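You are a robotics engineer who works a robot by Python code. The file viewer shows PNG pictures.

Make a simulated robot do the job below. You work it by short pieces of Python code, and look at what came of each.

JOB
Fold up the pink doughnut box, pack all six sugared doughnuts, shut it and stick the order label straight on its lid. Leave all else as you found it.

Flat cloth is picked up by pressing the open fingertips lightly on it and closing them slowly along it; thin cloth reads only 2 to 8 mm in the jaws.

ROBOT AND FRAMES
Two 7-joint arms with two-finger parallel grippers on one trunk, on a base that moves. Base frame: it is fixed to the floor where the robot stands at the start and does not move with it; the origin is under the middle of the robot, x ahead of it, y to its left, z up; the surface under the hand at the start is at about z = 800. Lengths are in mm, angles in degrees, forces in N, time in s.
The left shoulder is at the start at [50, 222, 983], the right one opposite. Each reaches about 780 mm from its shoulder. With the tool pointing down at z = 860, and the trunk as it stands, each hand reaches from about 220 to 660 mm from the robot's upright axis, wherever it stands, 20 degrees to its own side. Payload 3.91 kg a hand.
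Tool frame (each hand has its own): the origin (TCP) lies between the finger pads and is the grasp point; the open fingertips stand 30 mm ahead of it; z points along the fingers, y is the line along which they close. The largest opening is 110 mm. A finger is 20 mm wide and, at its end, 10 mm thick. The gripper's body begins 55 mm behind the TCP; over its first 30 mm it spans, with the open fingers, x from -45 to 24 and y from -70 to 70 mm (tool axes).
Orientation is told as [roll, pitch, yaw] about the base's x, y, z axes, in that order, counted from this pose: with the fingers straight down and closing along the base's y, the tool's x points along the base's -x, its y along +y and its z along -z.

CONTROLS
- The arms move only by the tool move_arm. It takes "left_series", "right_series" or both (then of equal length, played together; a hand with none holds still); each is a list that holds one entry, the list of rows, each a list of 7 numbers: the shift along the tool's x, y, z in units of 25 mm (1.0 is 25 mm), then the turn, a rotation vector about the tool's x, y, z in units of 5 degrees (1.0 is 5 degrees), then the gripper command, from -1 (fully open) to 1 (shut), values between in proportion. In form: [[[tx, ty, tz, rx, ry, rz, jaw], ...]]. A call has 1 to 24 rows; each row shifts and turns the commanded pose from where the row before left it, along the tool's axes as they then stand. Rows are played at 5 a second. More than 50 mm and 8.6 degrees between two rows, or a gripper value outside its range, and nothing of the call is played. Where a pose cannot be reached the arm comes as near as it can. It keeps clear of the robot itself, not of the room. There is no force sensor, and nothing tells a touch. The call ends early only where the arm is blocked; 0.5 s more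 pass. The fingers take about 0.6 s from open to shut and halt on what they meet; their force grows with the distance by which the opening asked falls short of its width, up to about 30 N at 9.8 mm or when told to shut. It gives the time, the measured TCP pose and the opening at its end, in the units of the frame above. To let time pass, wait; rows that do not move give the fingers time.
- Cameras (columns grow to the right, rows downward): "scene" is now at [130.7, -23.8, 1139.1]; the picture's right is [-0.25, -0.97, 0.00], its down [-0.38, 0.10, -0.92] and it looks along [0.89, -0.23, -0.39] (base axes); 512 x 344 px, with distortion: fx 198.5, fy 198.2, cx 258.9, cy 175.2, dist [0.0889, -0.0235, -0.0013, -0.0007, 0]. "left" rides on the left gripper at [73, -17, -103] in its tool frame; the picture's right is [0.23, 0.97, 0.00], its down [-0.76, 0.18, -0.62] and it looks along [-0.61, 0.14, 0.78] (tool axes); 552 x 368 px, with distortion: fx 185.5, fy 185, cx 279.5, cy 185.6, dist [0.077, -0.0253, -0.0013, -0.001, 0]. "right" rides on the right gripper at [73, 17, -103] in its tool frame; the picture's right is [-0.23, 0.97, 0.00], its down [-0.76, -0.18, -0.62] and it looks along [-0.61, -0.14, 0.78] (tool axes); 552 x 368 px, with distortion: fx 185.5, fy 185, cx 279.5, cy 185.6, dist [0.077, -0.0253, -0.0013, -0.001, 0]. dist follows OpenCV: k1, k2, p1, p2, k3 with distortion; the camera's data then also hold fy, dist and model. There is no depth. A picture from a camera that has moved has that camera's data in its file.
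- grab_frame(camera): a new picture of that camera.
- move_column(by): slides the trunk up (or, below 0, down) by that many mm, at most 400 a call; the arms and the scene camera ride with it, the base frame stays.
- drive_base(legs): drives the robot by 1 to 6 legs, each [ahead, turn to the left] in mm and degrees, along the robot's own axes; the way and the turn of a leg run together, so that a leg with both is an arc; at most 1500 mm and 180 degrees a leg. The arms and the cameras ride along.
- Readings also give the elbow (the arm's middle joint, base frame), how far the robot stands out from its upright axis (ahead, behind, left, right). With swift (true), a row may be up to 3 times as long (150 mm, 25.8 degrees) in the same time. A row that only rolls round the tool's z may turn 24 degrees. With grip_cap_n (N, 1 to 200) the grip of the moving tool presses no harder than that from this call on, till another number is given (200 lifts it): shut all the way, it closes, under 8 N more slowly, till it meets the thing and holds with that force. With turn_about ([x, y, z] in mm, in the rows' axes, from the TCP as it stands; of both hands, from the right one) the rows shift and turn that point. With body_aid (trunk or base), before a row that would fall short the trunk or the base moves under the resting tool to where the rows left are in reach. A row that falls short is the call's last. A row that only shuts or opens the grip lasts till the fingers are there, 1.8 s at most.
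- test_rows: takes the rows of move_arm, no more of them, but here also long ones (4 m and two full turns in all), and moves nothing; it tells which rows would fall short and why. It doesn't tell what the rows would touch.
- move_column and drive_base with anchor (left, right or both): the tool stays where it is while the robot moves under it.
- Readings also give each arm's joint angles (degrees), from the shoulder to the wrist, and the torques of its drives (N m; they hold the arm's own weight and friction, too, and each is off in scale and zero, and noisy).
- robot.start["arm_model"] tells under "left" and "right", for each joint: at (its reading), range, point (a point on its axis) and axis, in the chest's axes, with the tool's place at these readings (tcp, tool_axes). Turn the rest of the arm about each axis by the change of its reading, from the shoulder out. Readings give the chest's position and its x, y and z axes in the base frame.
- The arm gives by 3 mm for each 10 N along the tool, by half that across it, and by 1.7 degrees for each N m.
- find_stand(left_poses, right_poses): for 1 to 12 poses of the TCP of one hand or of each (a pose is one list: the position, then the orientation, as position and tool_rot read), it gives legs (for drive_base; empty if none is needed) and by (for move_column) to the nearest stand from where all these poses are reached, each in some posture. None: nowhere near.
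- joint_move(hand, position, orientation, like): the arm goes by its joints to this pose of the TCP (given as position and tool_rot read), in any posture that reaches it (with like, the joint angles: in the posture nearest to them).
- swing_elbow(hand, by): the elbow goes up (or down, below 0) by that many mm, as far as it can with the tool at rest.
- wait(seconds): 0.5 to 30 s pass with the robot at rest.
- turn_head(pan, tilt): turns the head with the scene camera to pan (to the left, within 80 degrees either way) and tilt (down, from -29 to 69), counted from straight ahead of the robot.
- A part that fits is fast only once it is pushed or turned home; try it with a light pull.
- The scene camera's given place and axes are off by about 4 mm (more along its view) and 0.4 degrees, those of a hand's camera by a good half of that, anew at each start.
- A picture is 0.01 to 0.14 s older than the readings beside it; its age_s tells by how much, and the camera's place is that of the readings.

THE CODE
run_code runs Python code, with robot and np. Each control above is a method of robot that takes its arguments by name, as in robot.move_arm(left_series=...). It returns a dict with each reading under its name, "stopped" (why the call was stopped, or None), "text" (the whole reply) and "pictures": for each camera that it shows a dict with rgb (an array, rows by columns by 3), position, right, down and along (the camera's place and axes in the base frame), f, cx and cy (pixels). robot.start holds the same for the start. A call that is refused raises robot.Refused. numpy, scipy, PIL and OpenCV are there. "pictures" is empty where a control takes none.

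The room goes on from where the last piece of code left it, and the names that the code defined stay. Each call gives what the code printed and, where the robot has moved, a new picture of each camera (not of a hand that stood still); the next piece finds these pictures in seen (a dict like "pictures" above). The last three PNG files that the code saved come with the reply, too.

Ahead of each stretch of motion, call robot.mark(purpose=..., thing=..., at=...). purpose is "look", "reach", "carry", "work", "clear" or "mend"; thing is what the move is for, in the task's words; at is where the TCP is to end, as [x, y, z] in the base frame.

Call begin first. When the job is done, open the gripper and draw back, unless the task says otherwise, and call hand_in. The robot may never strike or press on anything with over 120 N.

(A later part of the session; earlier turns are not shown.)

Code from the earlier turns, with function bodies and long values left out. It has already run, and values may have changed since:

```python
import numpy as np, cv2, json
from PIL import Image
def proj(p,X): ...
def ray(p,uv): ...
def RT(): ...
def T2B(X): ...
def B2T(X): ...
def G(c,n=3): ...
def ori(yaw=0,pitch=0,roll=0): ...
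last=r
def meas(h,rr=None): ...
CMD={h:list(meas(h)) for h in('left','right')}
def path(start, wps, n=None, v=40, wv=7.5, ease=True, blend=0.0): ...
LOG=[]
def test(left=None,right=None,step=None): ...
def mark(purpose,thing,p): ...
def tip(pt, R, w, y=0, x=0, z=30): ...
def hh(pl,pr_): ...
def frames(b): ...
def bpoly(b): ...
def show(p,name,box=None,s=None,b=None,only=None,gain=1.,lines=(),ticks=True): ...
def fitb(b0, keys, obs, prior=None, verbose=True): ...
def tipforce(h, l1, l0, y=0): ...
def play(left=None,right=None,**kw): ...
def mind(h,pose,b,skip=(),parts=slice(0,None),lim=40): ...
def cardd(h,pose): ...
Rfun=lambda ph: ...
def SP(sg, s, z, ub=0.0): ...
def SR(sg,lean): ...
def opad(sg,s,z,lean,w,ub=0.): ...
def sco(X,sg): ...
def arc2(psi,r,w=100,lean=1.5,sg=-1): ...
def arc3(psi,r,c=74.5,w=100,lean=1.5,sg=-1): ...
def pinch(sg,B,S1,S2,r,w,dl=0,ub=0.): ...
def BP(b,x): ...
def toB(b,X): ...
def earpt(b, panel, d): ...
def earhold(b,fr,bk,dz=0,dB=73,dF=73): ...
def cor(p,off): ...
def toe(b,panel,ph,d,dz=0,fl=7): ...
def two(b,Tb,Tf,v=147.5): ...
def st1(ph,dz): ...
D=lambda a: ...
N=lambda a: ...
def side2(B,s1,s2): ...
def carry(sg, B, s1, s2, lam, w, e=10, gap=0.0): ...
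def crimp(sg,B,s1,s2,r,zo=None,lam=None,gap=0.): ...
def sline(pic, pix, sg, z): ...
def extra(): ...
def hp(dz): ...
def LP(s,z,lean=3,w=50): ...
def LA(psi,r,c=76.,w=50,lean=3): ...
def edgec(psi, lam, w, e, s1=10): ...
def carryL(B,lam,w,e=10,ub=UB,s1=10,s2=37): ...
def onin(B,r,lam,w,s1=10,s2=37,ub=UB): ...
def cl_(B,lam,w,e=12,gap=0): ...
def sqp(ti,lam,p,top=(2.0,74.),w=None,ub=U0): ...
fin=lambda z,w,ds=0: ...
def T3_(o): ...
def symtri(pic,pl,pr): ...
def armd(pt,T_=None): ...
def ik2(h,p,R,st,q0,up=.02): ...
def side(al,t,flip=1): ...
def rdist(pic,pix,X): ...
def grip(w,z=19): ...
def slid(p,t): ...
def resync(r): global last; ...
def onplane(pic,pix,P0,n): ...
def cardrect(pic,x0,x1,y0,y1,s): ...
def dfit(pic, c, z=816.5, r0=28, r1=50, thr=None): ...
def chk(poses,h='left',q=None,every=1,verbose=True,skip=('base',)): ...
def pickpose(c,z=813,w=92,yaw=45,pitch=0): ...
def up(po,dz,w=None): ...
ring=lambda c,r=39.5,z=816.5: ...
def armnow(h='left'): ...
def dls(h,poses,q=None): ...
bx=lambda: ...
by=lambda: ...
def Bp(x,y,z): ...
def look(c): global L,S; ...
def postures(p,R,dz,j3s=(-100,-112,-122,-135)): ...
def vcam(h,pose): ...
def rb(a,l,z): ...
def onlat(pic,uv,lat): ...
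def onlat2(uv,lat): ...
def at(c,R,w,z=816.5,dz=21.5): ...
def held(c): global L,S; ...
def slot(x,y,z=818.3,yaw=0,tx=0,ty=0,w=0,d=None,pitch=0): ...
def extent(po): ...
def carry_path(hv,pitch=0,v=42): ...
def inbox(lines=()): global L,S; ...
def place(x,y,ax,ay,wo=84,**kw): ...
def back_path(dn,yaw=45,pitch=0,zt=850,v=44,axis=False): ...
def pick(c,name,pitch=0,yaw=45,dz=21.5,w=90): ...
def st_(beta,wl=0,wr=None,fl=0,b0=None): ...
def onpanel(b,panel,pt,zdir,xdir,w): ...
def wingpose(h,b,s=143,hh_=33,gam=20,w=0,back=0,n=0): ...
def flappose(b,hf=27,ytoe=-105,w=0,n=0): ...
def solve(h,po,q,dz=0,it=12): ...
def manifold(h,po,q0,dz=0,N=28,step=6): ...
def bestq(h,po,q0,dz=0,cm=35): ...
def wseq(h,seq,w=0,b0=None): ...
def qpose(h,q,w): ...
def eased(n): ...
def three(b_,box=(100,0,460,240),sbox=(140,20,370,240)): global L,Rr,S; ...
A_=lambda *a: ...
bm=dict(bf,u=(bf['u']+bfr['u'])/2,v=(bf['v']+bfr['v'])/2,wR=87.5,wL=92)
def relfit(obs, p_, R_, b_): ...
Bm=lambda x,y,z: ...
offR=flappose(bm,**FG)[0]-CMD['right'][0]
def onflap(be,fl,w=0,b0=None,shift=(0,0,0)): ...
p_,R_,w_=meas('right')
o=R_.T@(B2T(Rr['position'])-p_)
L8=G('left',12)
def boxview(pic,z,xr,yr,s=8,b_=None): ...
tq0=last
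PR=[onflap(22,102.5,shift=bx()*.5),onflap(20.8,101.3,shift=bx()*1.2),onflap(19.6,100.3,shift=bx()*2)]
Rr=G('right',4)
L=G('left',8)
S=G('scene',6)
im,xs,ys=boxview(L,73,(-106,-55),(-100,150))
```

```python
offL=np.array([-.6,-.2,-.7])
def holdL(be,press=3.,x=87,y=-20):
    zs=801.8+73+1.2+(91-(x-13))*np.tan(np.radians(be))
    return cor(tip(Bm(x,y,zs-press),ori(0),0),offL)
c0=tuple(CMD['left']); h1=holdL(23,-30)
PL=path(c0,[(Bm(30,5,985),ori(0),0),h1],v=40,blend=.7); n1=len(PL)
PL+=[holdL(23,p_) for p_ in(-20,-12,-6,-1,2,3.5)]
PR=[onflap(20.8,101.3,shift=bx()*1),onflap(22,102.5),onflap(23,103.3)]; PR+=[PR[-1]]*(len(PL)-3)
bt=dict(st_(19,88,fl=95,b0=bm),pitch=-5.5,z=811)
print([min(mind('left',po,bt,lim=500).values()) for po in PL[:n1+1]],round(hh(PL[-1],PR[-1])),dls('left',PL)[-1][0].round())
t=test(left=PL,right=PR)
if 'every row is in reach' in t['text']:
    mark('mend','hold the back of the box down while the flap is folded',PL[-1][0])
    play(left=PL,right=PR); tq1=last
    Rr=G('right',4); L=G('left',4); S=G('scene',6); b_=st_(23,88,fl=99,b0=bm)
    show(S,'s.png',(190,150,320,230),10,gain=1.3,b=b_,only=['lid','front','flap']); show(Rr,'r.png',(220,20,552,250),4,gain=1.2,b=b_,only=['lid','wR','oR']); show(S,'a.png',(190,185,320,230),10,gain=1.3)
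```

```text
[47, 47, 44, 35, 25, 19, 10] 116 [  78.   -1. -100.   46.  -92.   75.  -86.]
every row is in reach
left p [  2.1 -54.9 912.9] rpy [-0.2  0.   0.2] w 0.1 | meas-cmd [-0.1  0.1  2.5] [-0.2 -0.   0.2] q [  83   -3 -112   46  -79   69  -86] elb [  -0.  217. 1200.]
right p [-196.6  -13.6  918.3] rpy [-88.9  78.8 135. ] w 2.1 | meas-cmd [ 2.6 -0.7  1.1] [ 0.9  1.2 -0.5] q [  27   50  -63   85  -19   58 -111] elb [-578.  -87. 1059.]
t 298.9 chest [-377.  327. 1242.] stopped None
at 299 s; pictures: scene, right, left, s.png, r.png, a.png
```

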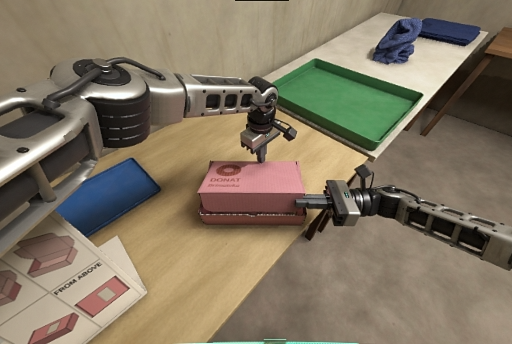

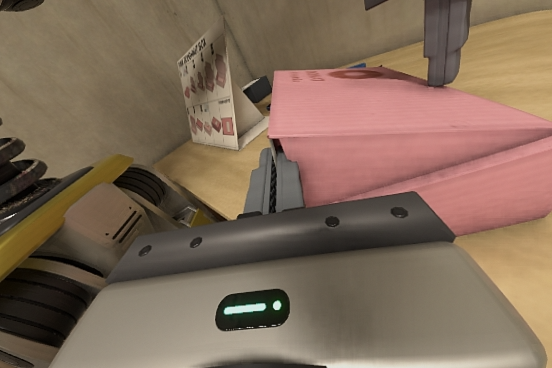

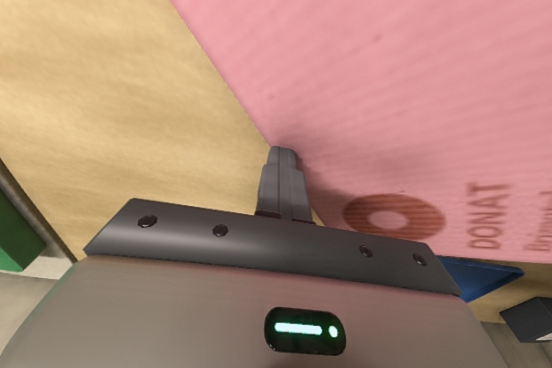

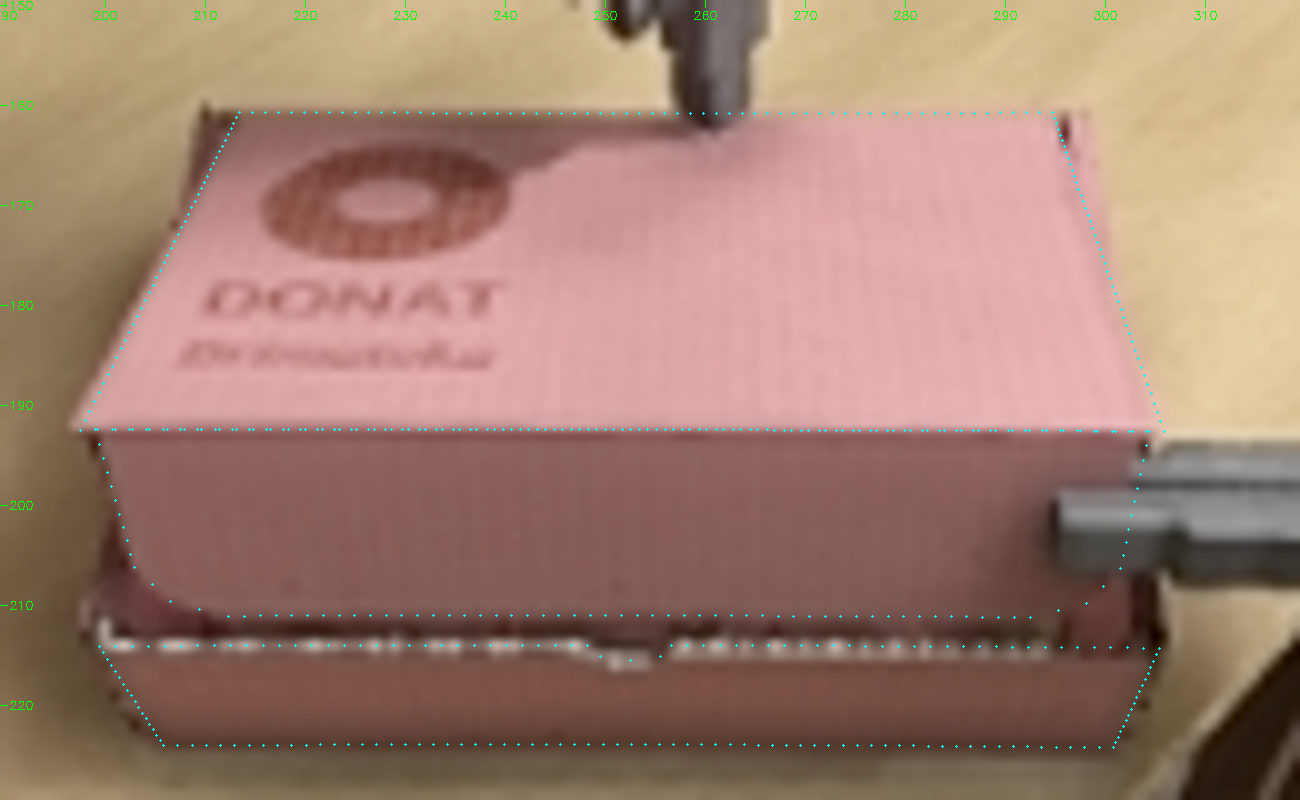

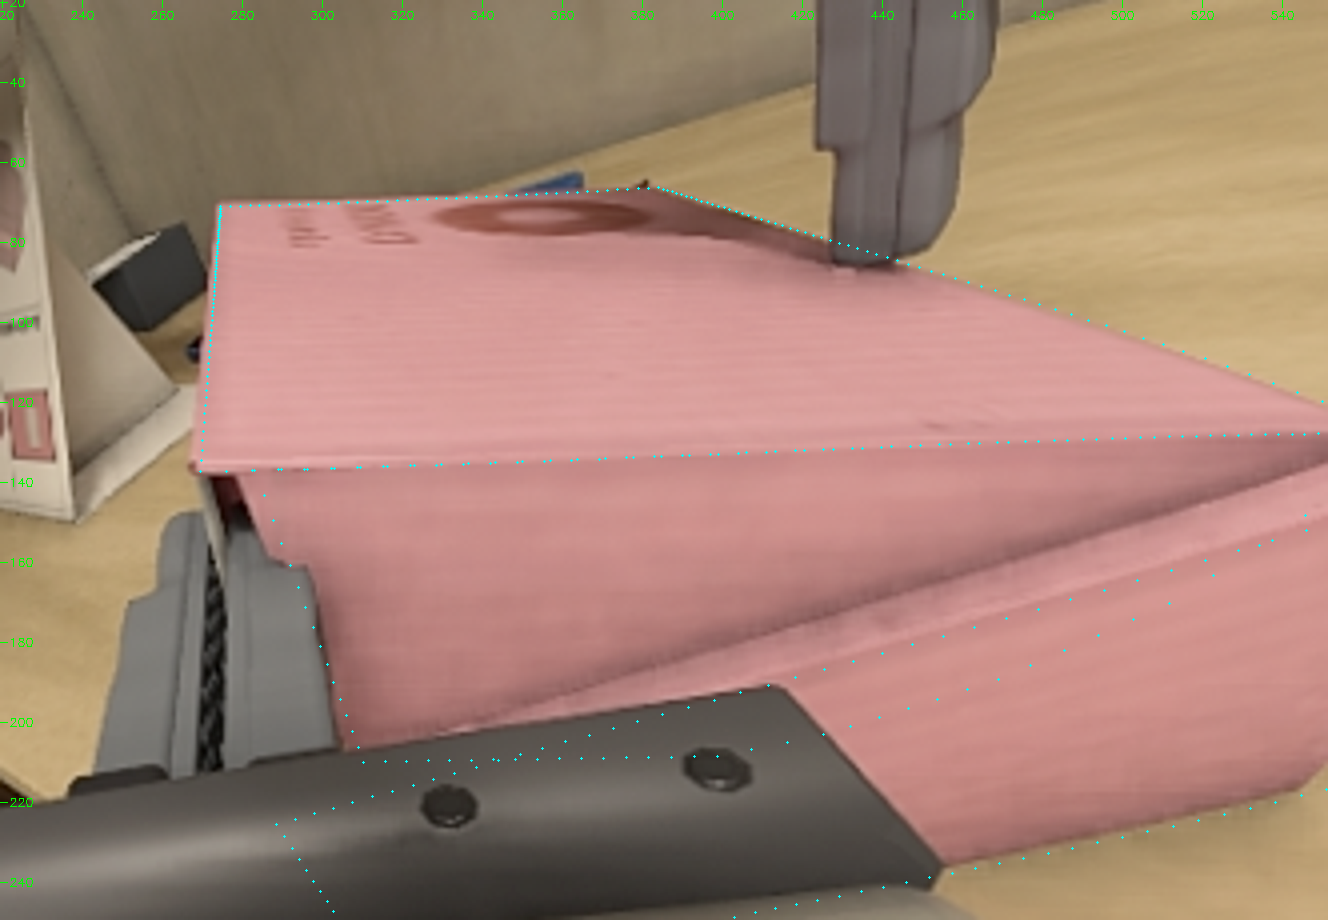

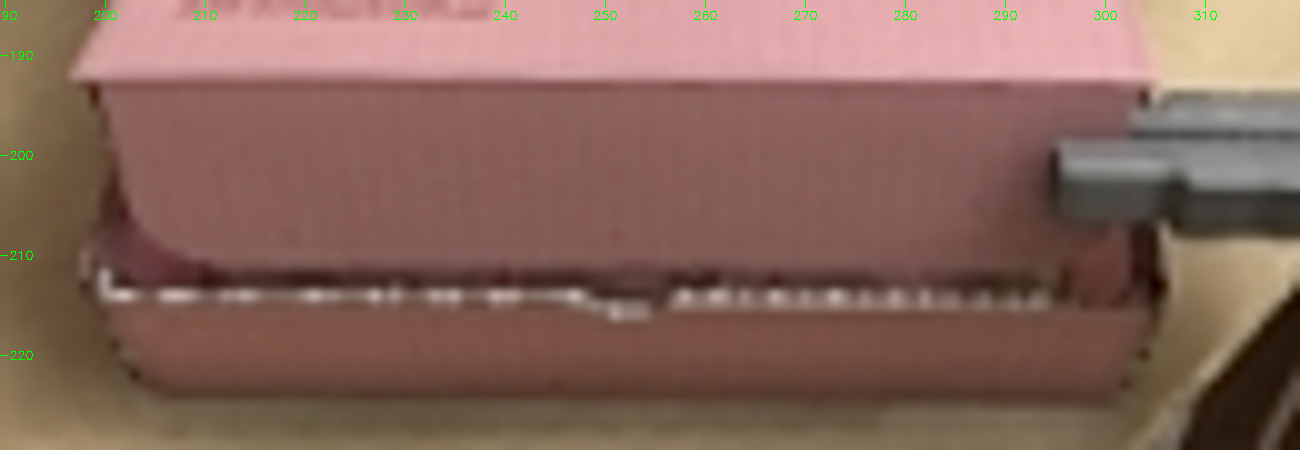

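```python
PR=[onflap(be,103.3,shift=bx()*.5) for be in(22,20.6,19.4,18.6)]; PL=[holdL(be,3.5) for be in(22,20.6,19.4,18.6)]
mark('work','tuck the flap inside the front wall',PR[-1][0])
play(left=PL,right=PR)
Rr=G('right',4); S=G('scene',6); b_=st_(18.6,88,fl=99,b0=bm)
show(S,'s.png',(190,150,320,230),10,gain=1.3); show(Rr,'r.png',(220,20,552,250),4,gain=1.2,b=b_,only=['lid','wR','oR'])
print(tipforce('right',last,tq1))
```

```text
left p [  1.8 -55.2 909.8] rpy [-0.2  0.1  0.1] w 0.1 | meas-cmd [-0.4 -0.1  0.9] [-0.2  0.1  0.1] q [  83   -3 -112   46  -79   69  -86] elb [  -3.  217. 1198.]
right p [-198.9  -12.2  905. ] rpy [-88.2  83.3 136.1] w 2.3 | meas-cmd [ 2.  -1.1  1. ] [ 0.9  1.1 -0.1] q [  25   48  -62   83  -20   59 -116] elb [-577.  -84. 1052.]
t 300.2 chest [-377.  327. 1242.] stopped None
[-0.1  0.9 -2. ]
at 300 s; pictures: scene, right, s.png, r.png
```

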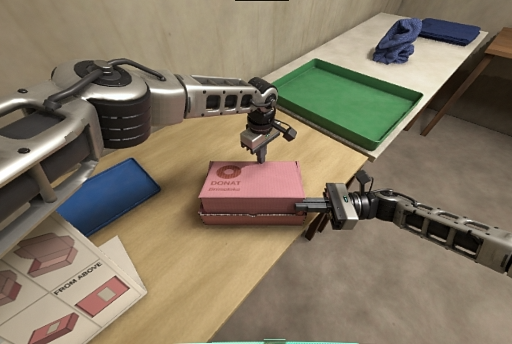

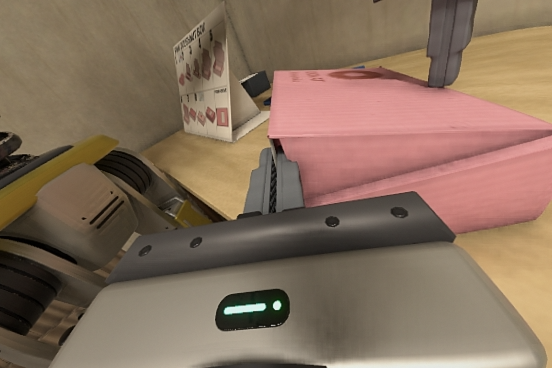

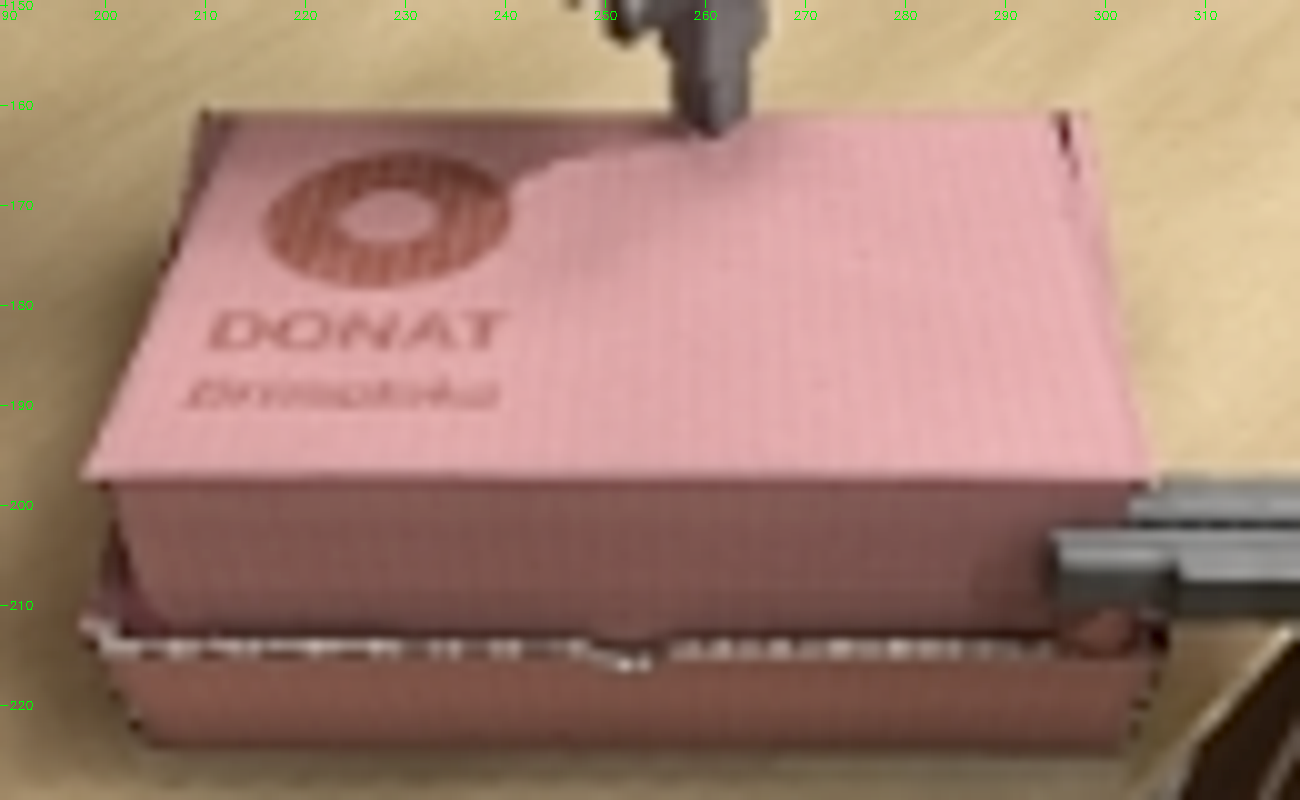

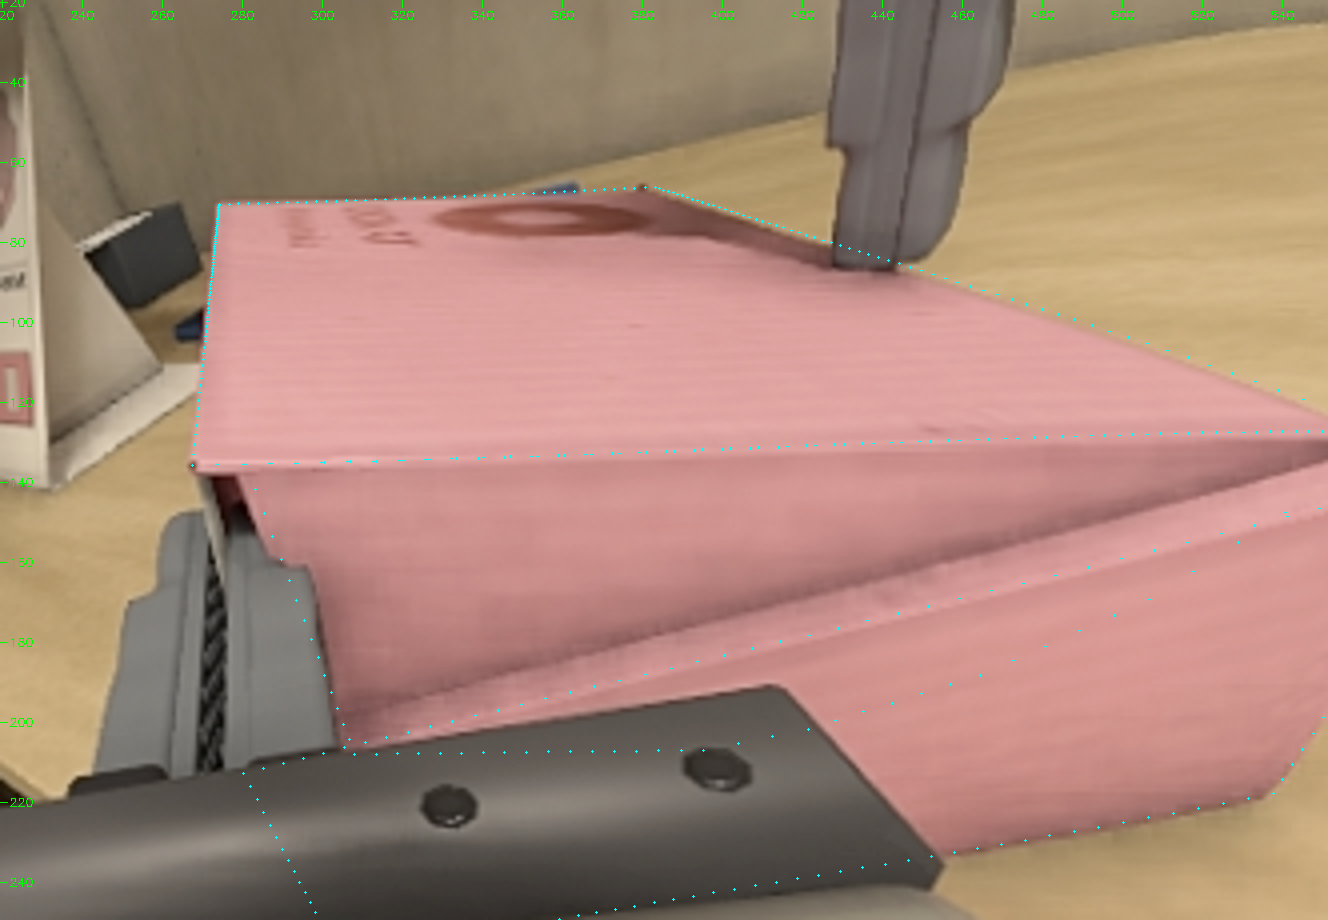

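```python
sq=[(17.5,102.5),(16,100.5),(14.9,98.3),(14.3,96.8)]
PR=[onflap(be,fl,shift=bx()*.5) for be,fl in sq]; PL=[holdL(be,3.5) for be,_ in sq]
fr=holdL(14.3,-1.5,x=-42,y=-10)
PL+=path(PL[-1],[up(PL[-1],16),holdL(14.3,-20,x=30,y=-15),up(fr,16),fr],v=30,blend=.5)
b_=st_(14.3,88,fl=96.8,b0=bm); print([min(mind('left',po,b_,lim=500).values()) for po in PL[3:]],round(min(hh(po,PR[-1]) for po in PL[-4:])),mind('right',(PR[-1][0]+offR,PR[-1][1],7),b_,lim=8))
mark('work','lower the lid and hold it',fr[0])
play(left=PL,right=PR); tq2=last
Rr=G('right',4); S=G('scene',6)
show(S,'s.png',(190,150,320,230),10,gain=1.3); show(Rr,'r.png',(180,0,552,250),3.5,gain=1.2,b=b_,only=['lid','wR','oR'])
```

```text
[3, 9, 16, 19, 21, 20, 20, 13, 3] 90 {'flap': 3, 'oR': 7, 'tR': 6, 'iR': 6, 'wR': 3}
left p [-81.7  45.  945.4] rpy [-0.2 -0.1  0.2] w 0.1 | meas-cmd [-0.9  0.8 -0. ] [-0.2 -0.1  0.2] q [  95   11 -116   94  -86   64  -54] elb [  54.  268. 1262.]
right p [-202.9   -9.4  893.4] rpy [-88.4  82.4 136. ] w 1.6 | meas-cmd [ 1.4 -1.8  2.3] [-0.1  0.2  0. ] q [  24   47  -63   81  -21   61 -117] elb [-570.  -80. 1051.]
t 302.9 chest [-376.  328. 1243.] stopped None
at 303 s; pictures: scene, right, left, s.png, r.png
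```

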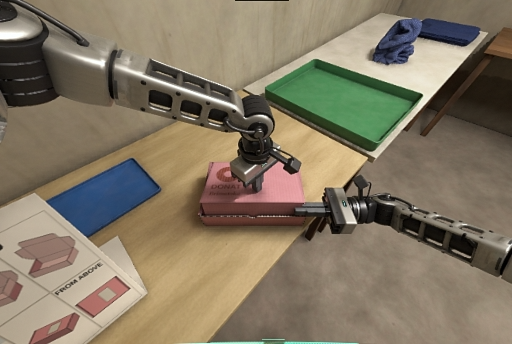

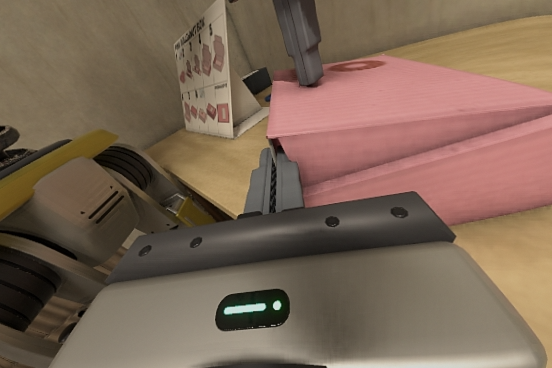

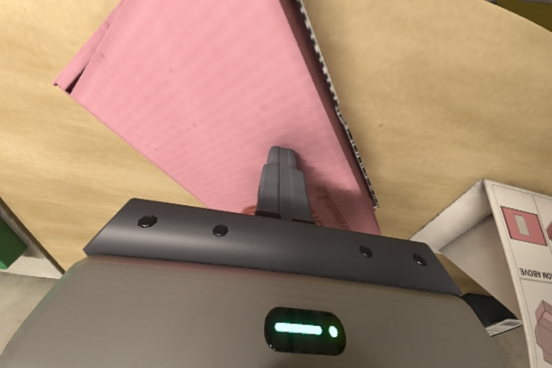

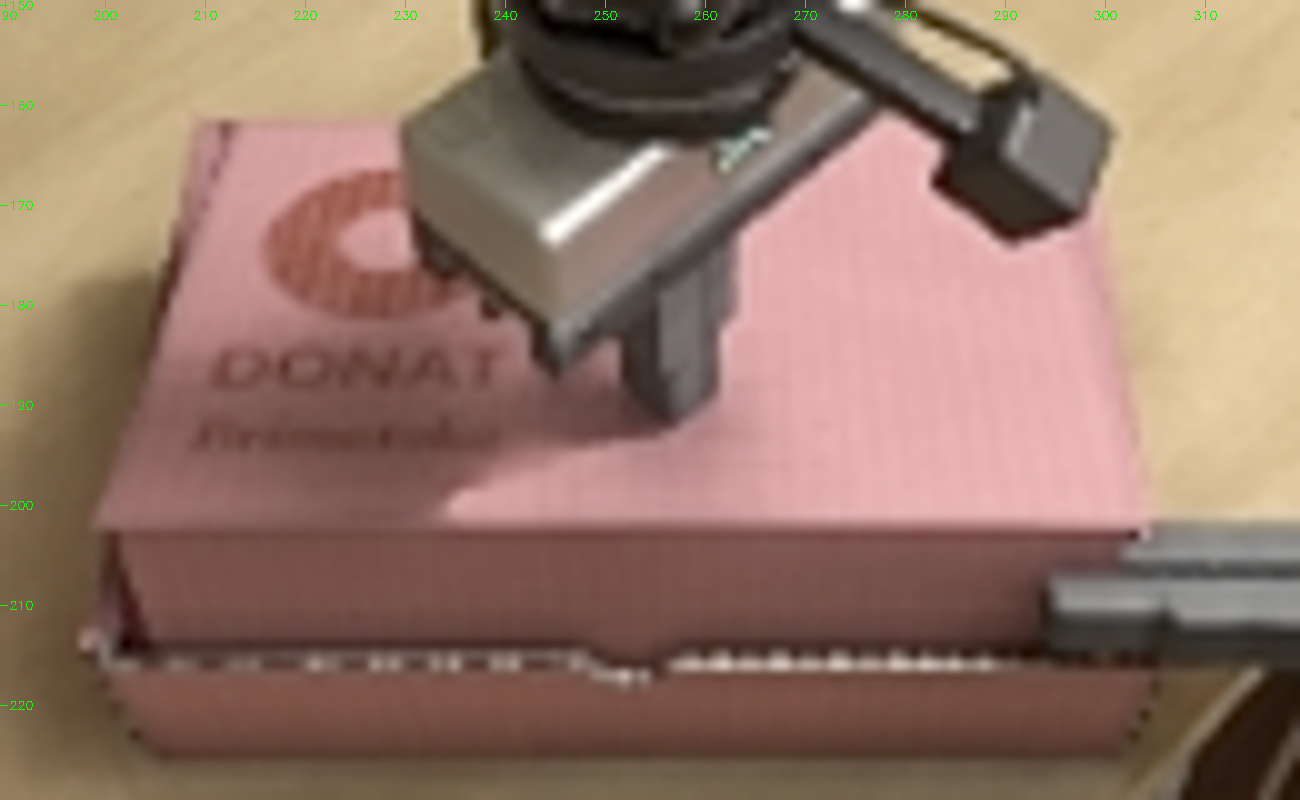

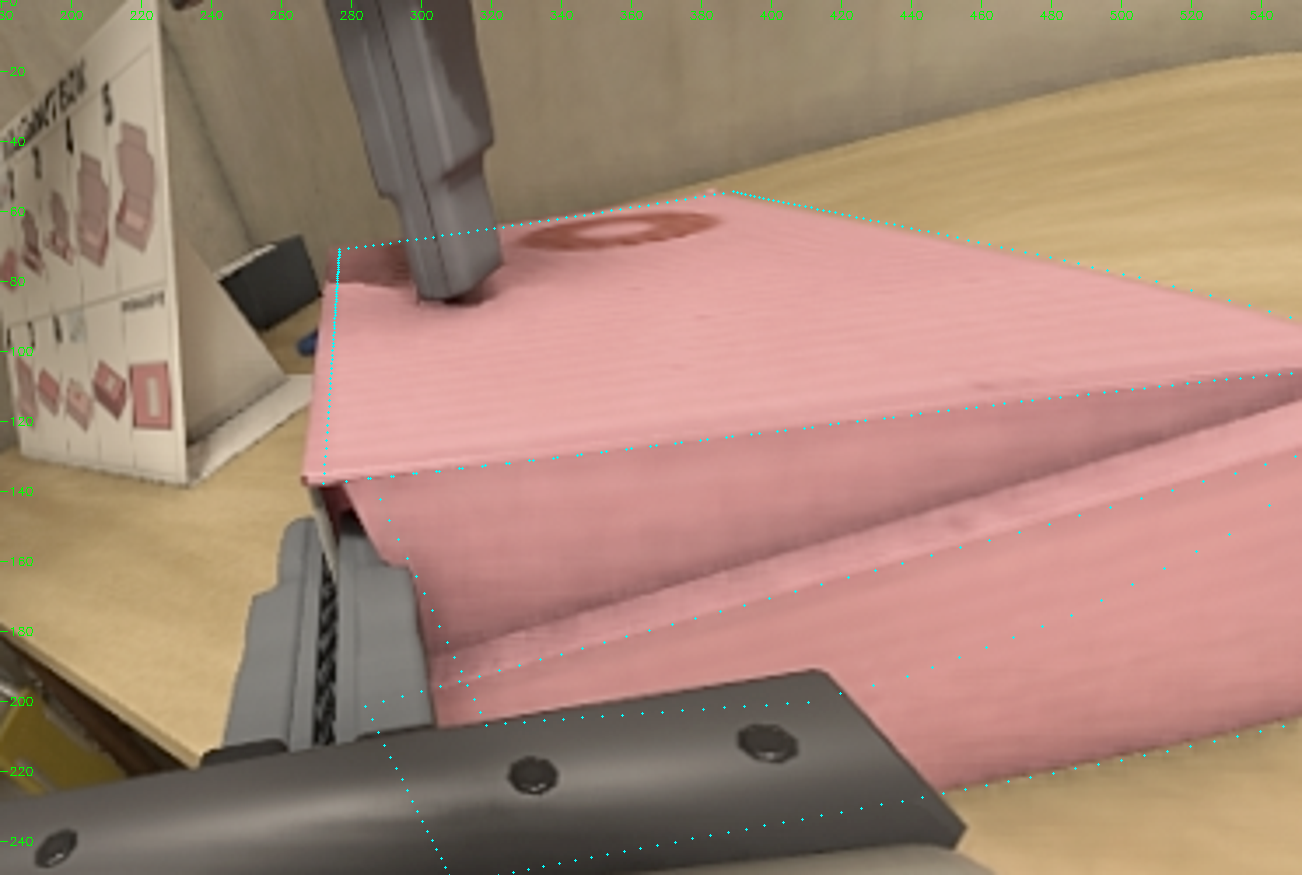

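```python
c=tuple(CMD['right']); Rz=c[1][:,2]; Ry=c[1][:,1]; a=(c[0]-Ry*1.4,c[1],5.5)
PR=[a,a,(a[0]-Rz*10+[0,0,.5],c[1],5.5),(a[0]-Rz*28+[0,0,1],c[1],5.5),(a[0]-Rz*46+[0,0,5],c[1],10),(a[0]-Rz*58+[0,0,16],c[1],16),(a[0]-Rz*62+[0,0,24],c[1],20)]
c0=tuple(CMD['left']); end=cor(tip(Bm(-47,-10,875),ori(0),0),offL)
PL=[c0]*4+path(c0,[end],n=6)
mark('work','press the lid shut',end[0])
play(left=PL,right=PR)
Rr=G('right',4); S=G('scene',6); L=G('left',4); b_=st_(0,88,fl=90,b0=bm)
show(S,'s.png',(190,150,320,230),10,gain=1.3); show(Rr,'r.png',(180,0,552,250),3.5,gain=1.2); show(L,'l.png',(0,0,450,260),3)
print(tipforce('left',last,tq2))
```

```text
left p [-89.1  40.1 931.5] rpy [-1.9  1.5  0.1] w 0.1 | meas-cmd [-4.7 -7.7 25.8] [-1.9  1.5  0.1] q [  92   11 -116   92  -88   62  -54] elb [  54.  266. 1246.]
right p [-251.   -47.2  907.2] rpy [-79.1  81.4 145.3] w 21.4 | meas-cmd [-1.4  2.8 -8.1] [-0.5  1.8  0.1] q [  23   54  -60   81  -19   67 -116] elb [-607.  -85. 1074.]
t 305.4 chest [-379.  328. 1244.] stopped None
[  4.2   6.8 -56.8]
at 305 s; pictures: scene, right, left, s.png, r.png, l.png
```

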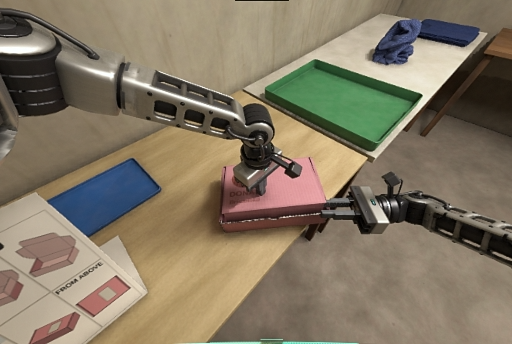

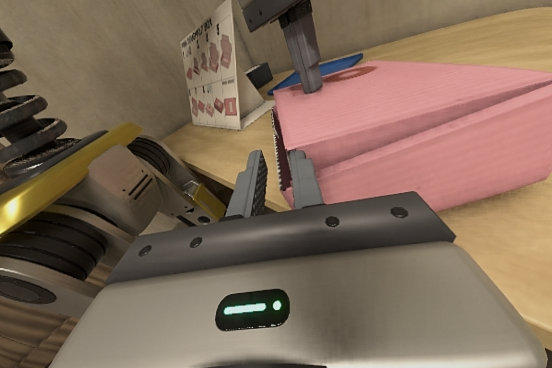

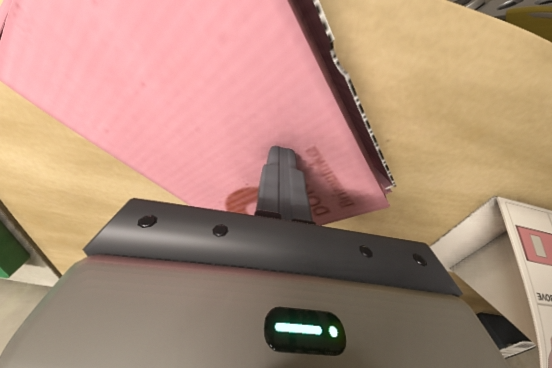

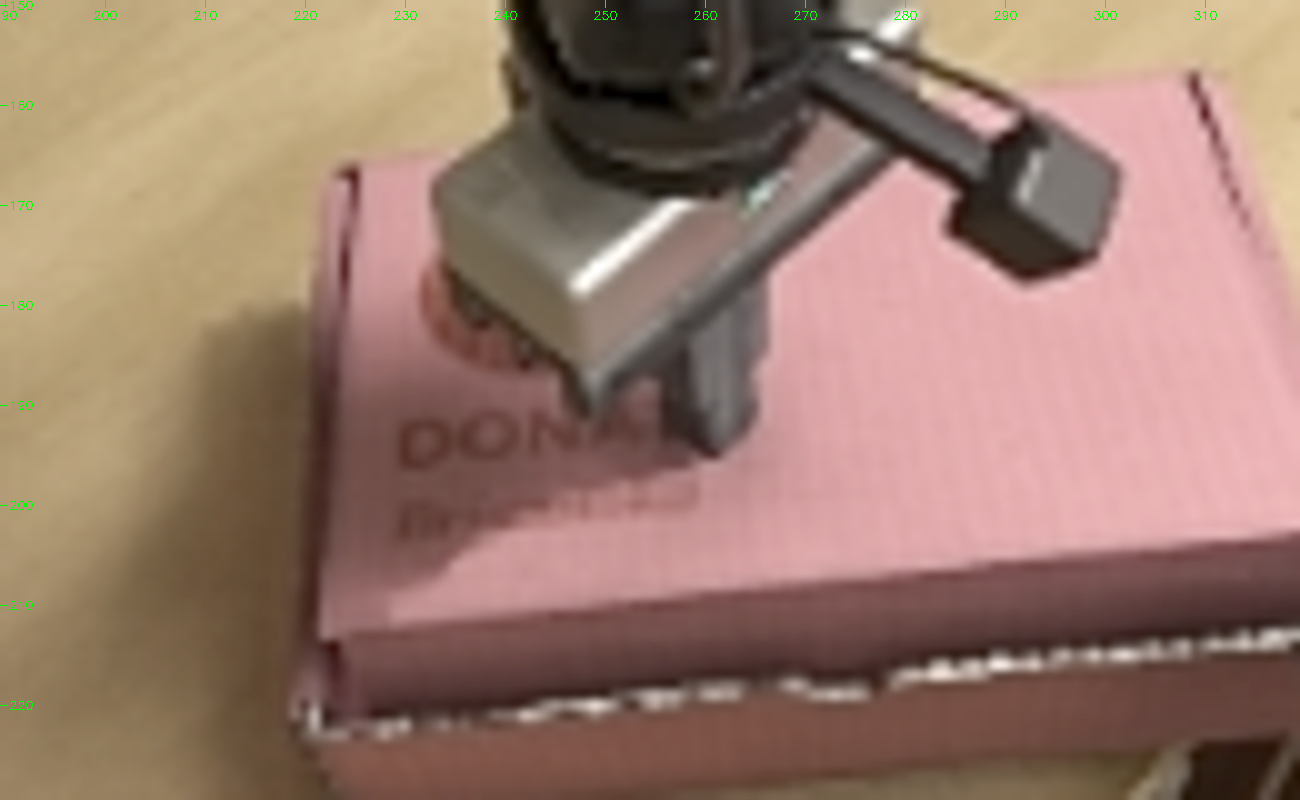

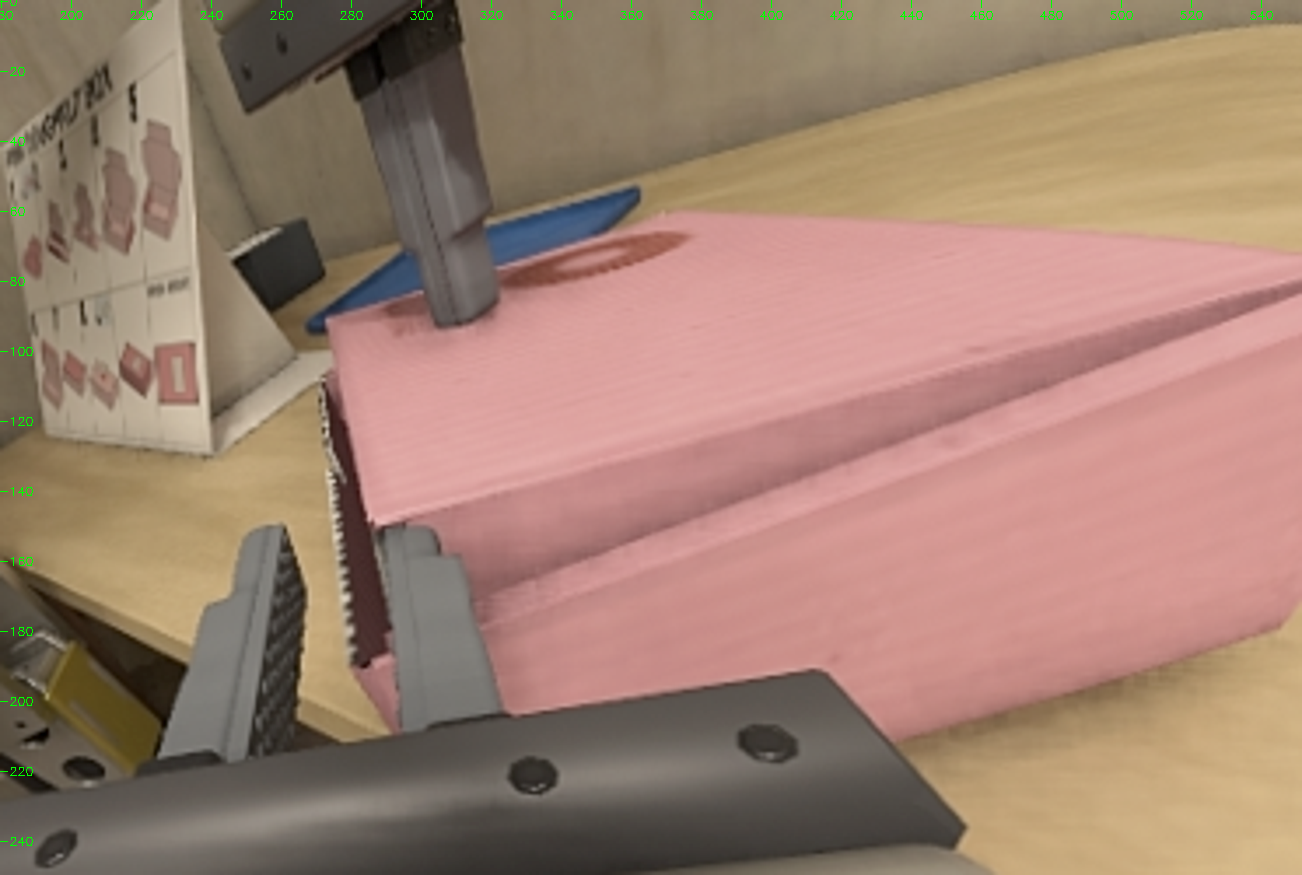

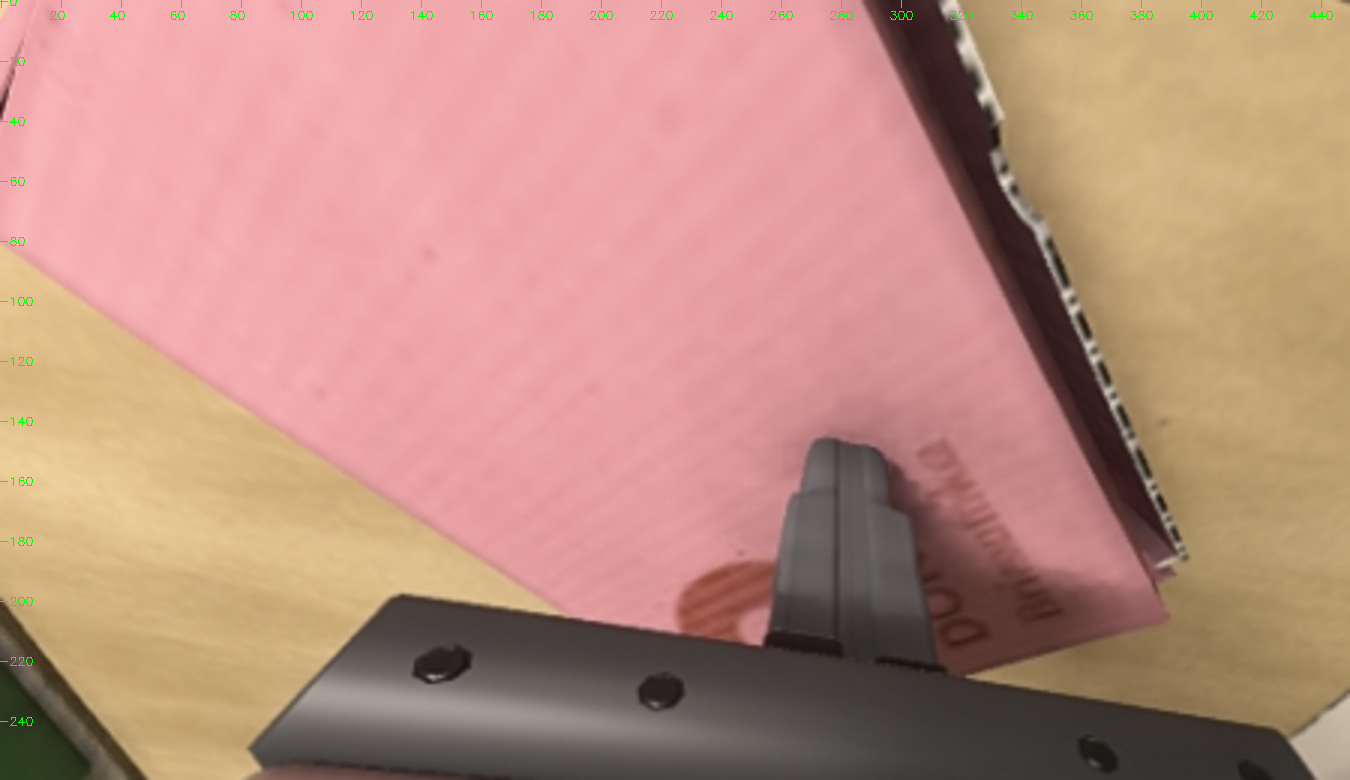

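```python
print(last['text']); print('right force',tipforce('right',last,tq2))
show(S,'s.png',(205,145,365,245),8,gain=1.3); show(Rr,'r.png',(240,120,360,230),9,gain=1.3)
```

```text
time_s: 305.4
left_position: [475.4, -482.9, 931.5]
left_tool_rot: [-1.9, 1.5, -8.1]
left_width: 0.1
left_joint angles: [92.5, 10.9, -116.5, 92.5, -88.2, 61.5, -54.4]
left_joint torques: [-6.13, 3.61, -13.88, -0.8, -1.26, 1.71, -0.1]
left_elbow: [648.9, -280.0, 1245.6]
right_position: [302.7, -546.2, 907.2]
right_tool_rot: [-79.1, 81.4, 137.1]
right_width: 21.4
right_joint angles: [23.0, 54.5, -60.2, 81.1, -19.2, 66.8, -116.1]
right_joint torques: [12.31, 10.06, 9.93, 6.43, 3.93, 4.31, -0.24]
right_elbow: [-54.8, -533.2, 1074.3]
left joints allow a turn about the tool's z of: [110.0, -220.0]
right joints allow a turn about the tool's z of: [320.0, -80.0]
trunk travel left (down, up): [-484.0, -1.0]
robot x, y, heading: [231.8, -155.7, -53.4]
stands out: [463.0, 293.0, 325.0, 522.0]
chest position: [229.4, -156.3, 1243.5]
chest axes: [[0.5993, -0.8005, 0.0019], [0.8005, 0.5993, 0.0003], [-0.0014, 0.0013, 1.0]]
head pan, tilt: [-0.1, 51.9]
right force [ -2.9 -14.7  26.8]
at 305 s; pictures: s.png, r.png
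```

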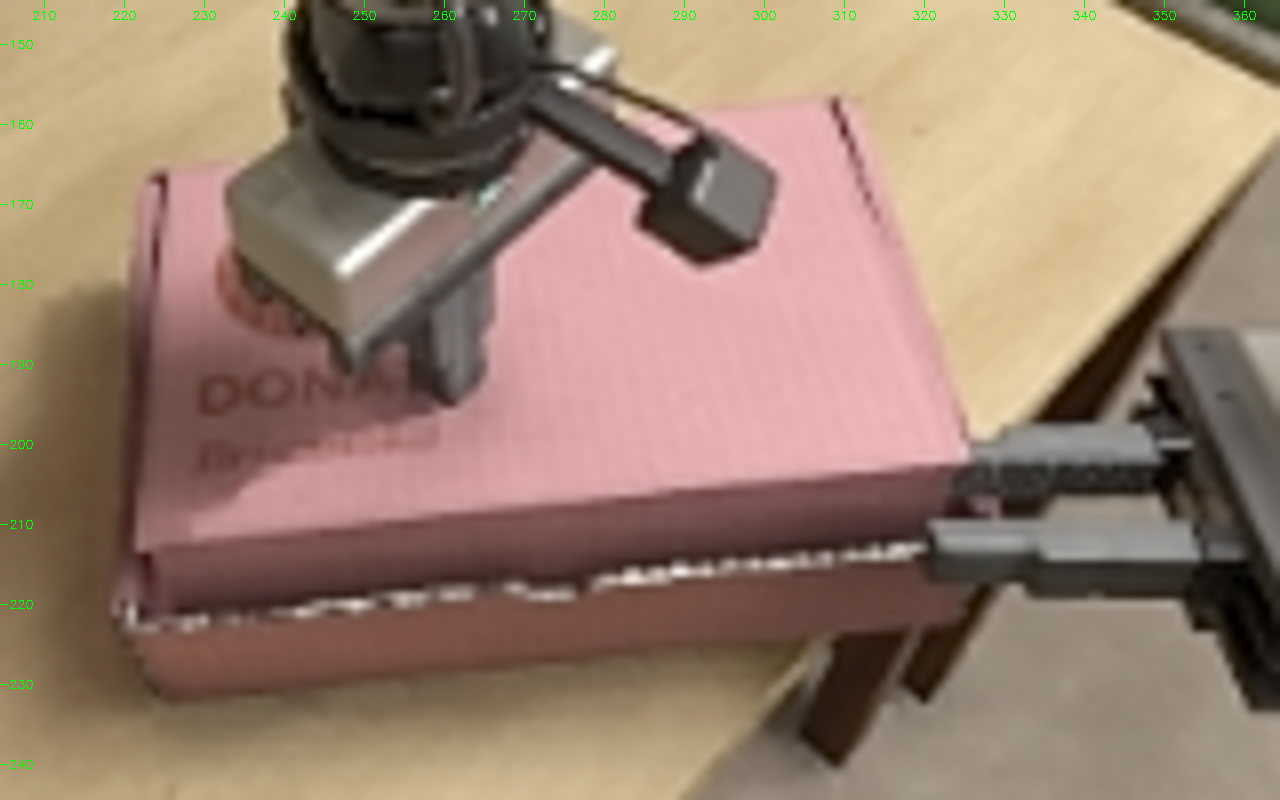

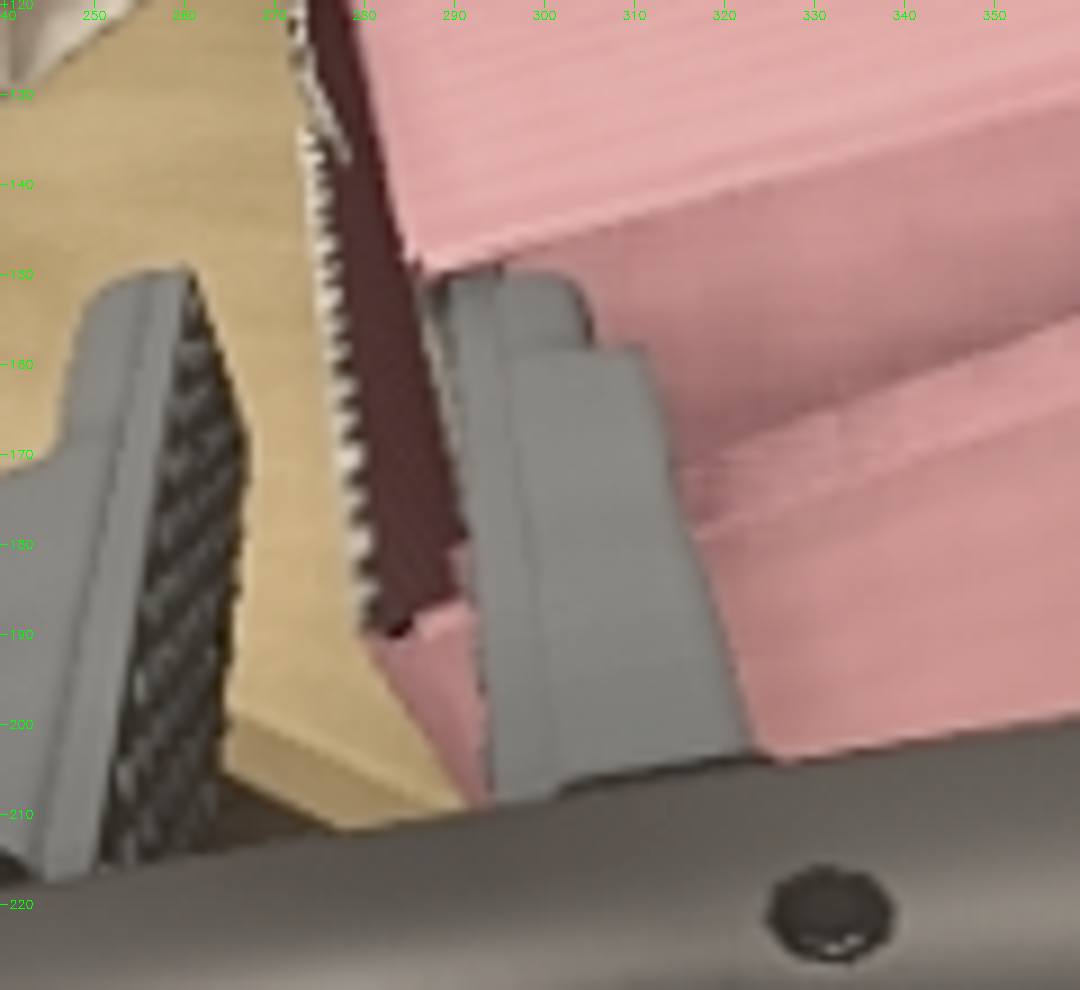

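```python
obs=[(S,'front',(-164.5,137.7),A_(221.3,222.3)),(S,'front',(-164.5,137.7),(-164.5,-137.7),A_(315,213.6)),(S,'front',(-91.3,137.7,-1.1),A_(225.5,231.7)),(S,'front',(-91.3,-137.7,-1.1),A_(324.5,222.3)),
 (S,'lid',(344.5,129.5,-1.1),A_(221.3,213)),(S,'lid',(344.5,-129.5,-1.1),A_(326,202)),(S,'lid',(164.3,129.5,-1.1),A_(225.3,166)),(S,'lid',(164.3,-129.5,-1.1),A_(308,157)),
 (Rr,'lid',(344.5,-129.5),A_(286,149)),(Rr,'lid',(344.5,129.5,-1.1),A_(273,90.7)),(Rr,'front',(-164.5,-137.7),A_(280.5,190)),(Rr,'lid',(164.3,129.5,-1.1),A_(372,60)),
 (L,'lid',(344.5,129.5,-1.1),A_(389,205)),(L,'front',(-164.5,137.7),A_(394.5,185.5)),(L,'lid',(164.3,129.5),(164.3,-129.5),A_(100,146))]
bn=fitb(dict(st_(9,88,fl=94,b0=bm),u=-80,v=-15),['u','v','z','yaw','roll','pitch','lid','back'],obs,prior=dict(back=1.5))
print('beta',180-bn['back']-bn['lid'],'corners',bpoly(bn)['base'].round())
for h in('left','right'):
    p_,R_,w_=meas(h); print(h,'toe in box',toB(bn,p_+R_@[0,0 if h=='left' else w_/2+5,30]).round(1),'axes in box',(frames(bn)['base'][:3,:3].T@R_).round(2).tolist())
F=frames(bn)['lid']; p_,R_,w_=meas('right'); print('finger corners on lid',[(F[:3,:3].T@(p_+R_@np.array(x)-F[:3,3])).round(1).tolist() for x in((10,w_/2,18),(10,w_/2+10,18),(-10,w_/2,18),(-10,w_/2+10,18))])
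show(S,'s.png',(205,145,365,245),8,gain=1.3,b=bn,only=['lid','front','base'])
```

```text
{'u': -92.2, 'v': -6.8, 'z': 810.1, 'yaw': -41.1, 'roll': -3.8, 'pitch': 0.2, 'lid': 85.3, 'back': 86.7} res [-1.   0.5  0.1  0.7  0.7 -1.4  0.8  0.3 -0.2 -0.2  0.5  0.6 -0.5  0.1 -0.  -0.2 -0.   0.7 -1.4  0.9 -1.8  4.2 -1.2  0.8 -1.2 -0.  -0.8 -2.3]
beta 8.084816012253981 corners [[-253.  -53.  820.]
 [-116. -173.  819.]
 [  69.   39.  801.]
 [ -68.  159.  801.]]
left toe in box [[-28.7  30.   93.5]] axes in box [[-0.75, -0.66, 0.0], [-0.66, 0.75, 0.02], [-0.02, 0.01, -1.0]]
right toe in box [[ -75.6 -112.1   86.5]] axes in box [[0.15, 0.99, 0.08], [-0.05, -0.07, 1.0], [0.99, -0.15, 0.04]]
finger corners on lid [[341.4, -124.2, 1.1], [331.5, -124.9, 1.2], [341.6, -123.3, 21.1], [331.6, -124.0, 21.2]]
at 305 s; pictures: s.png
```

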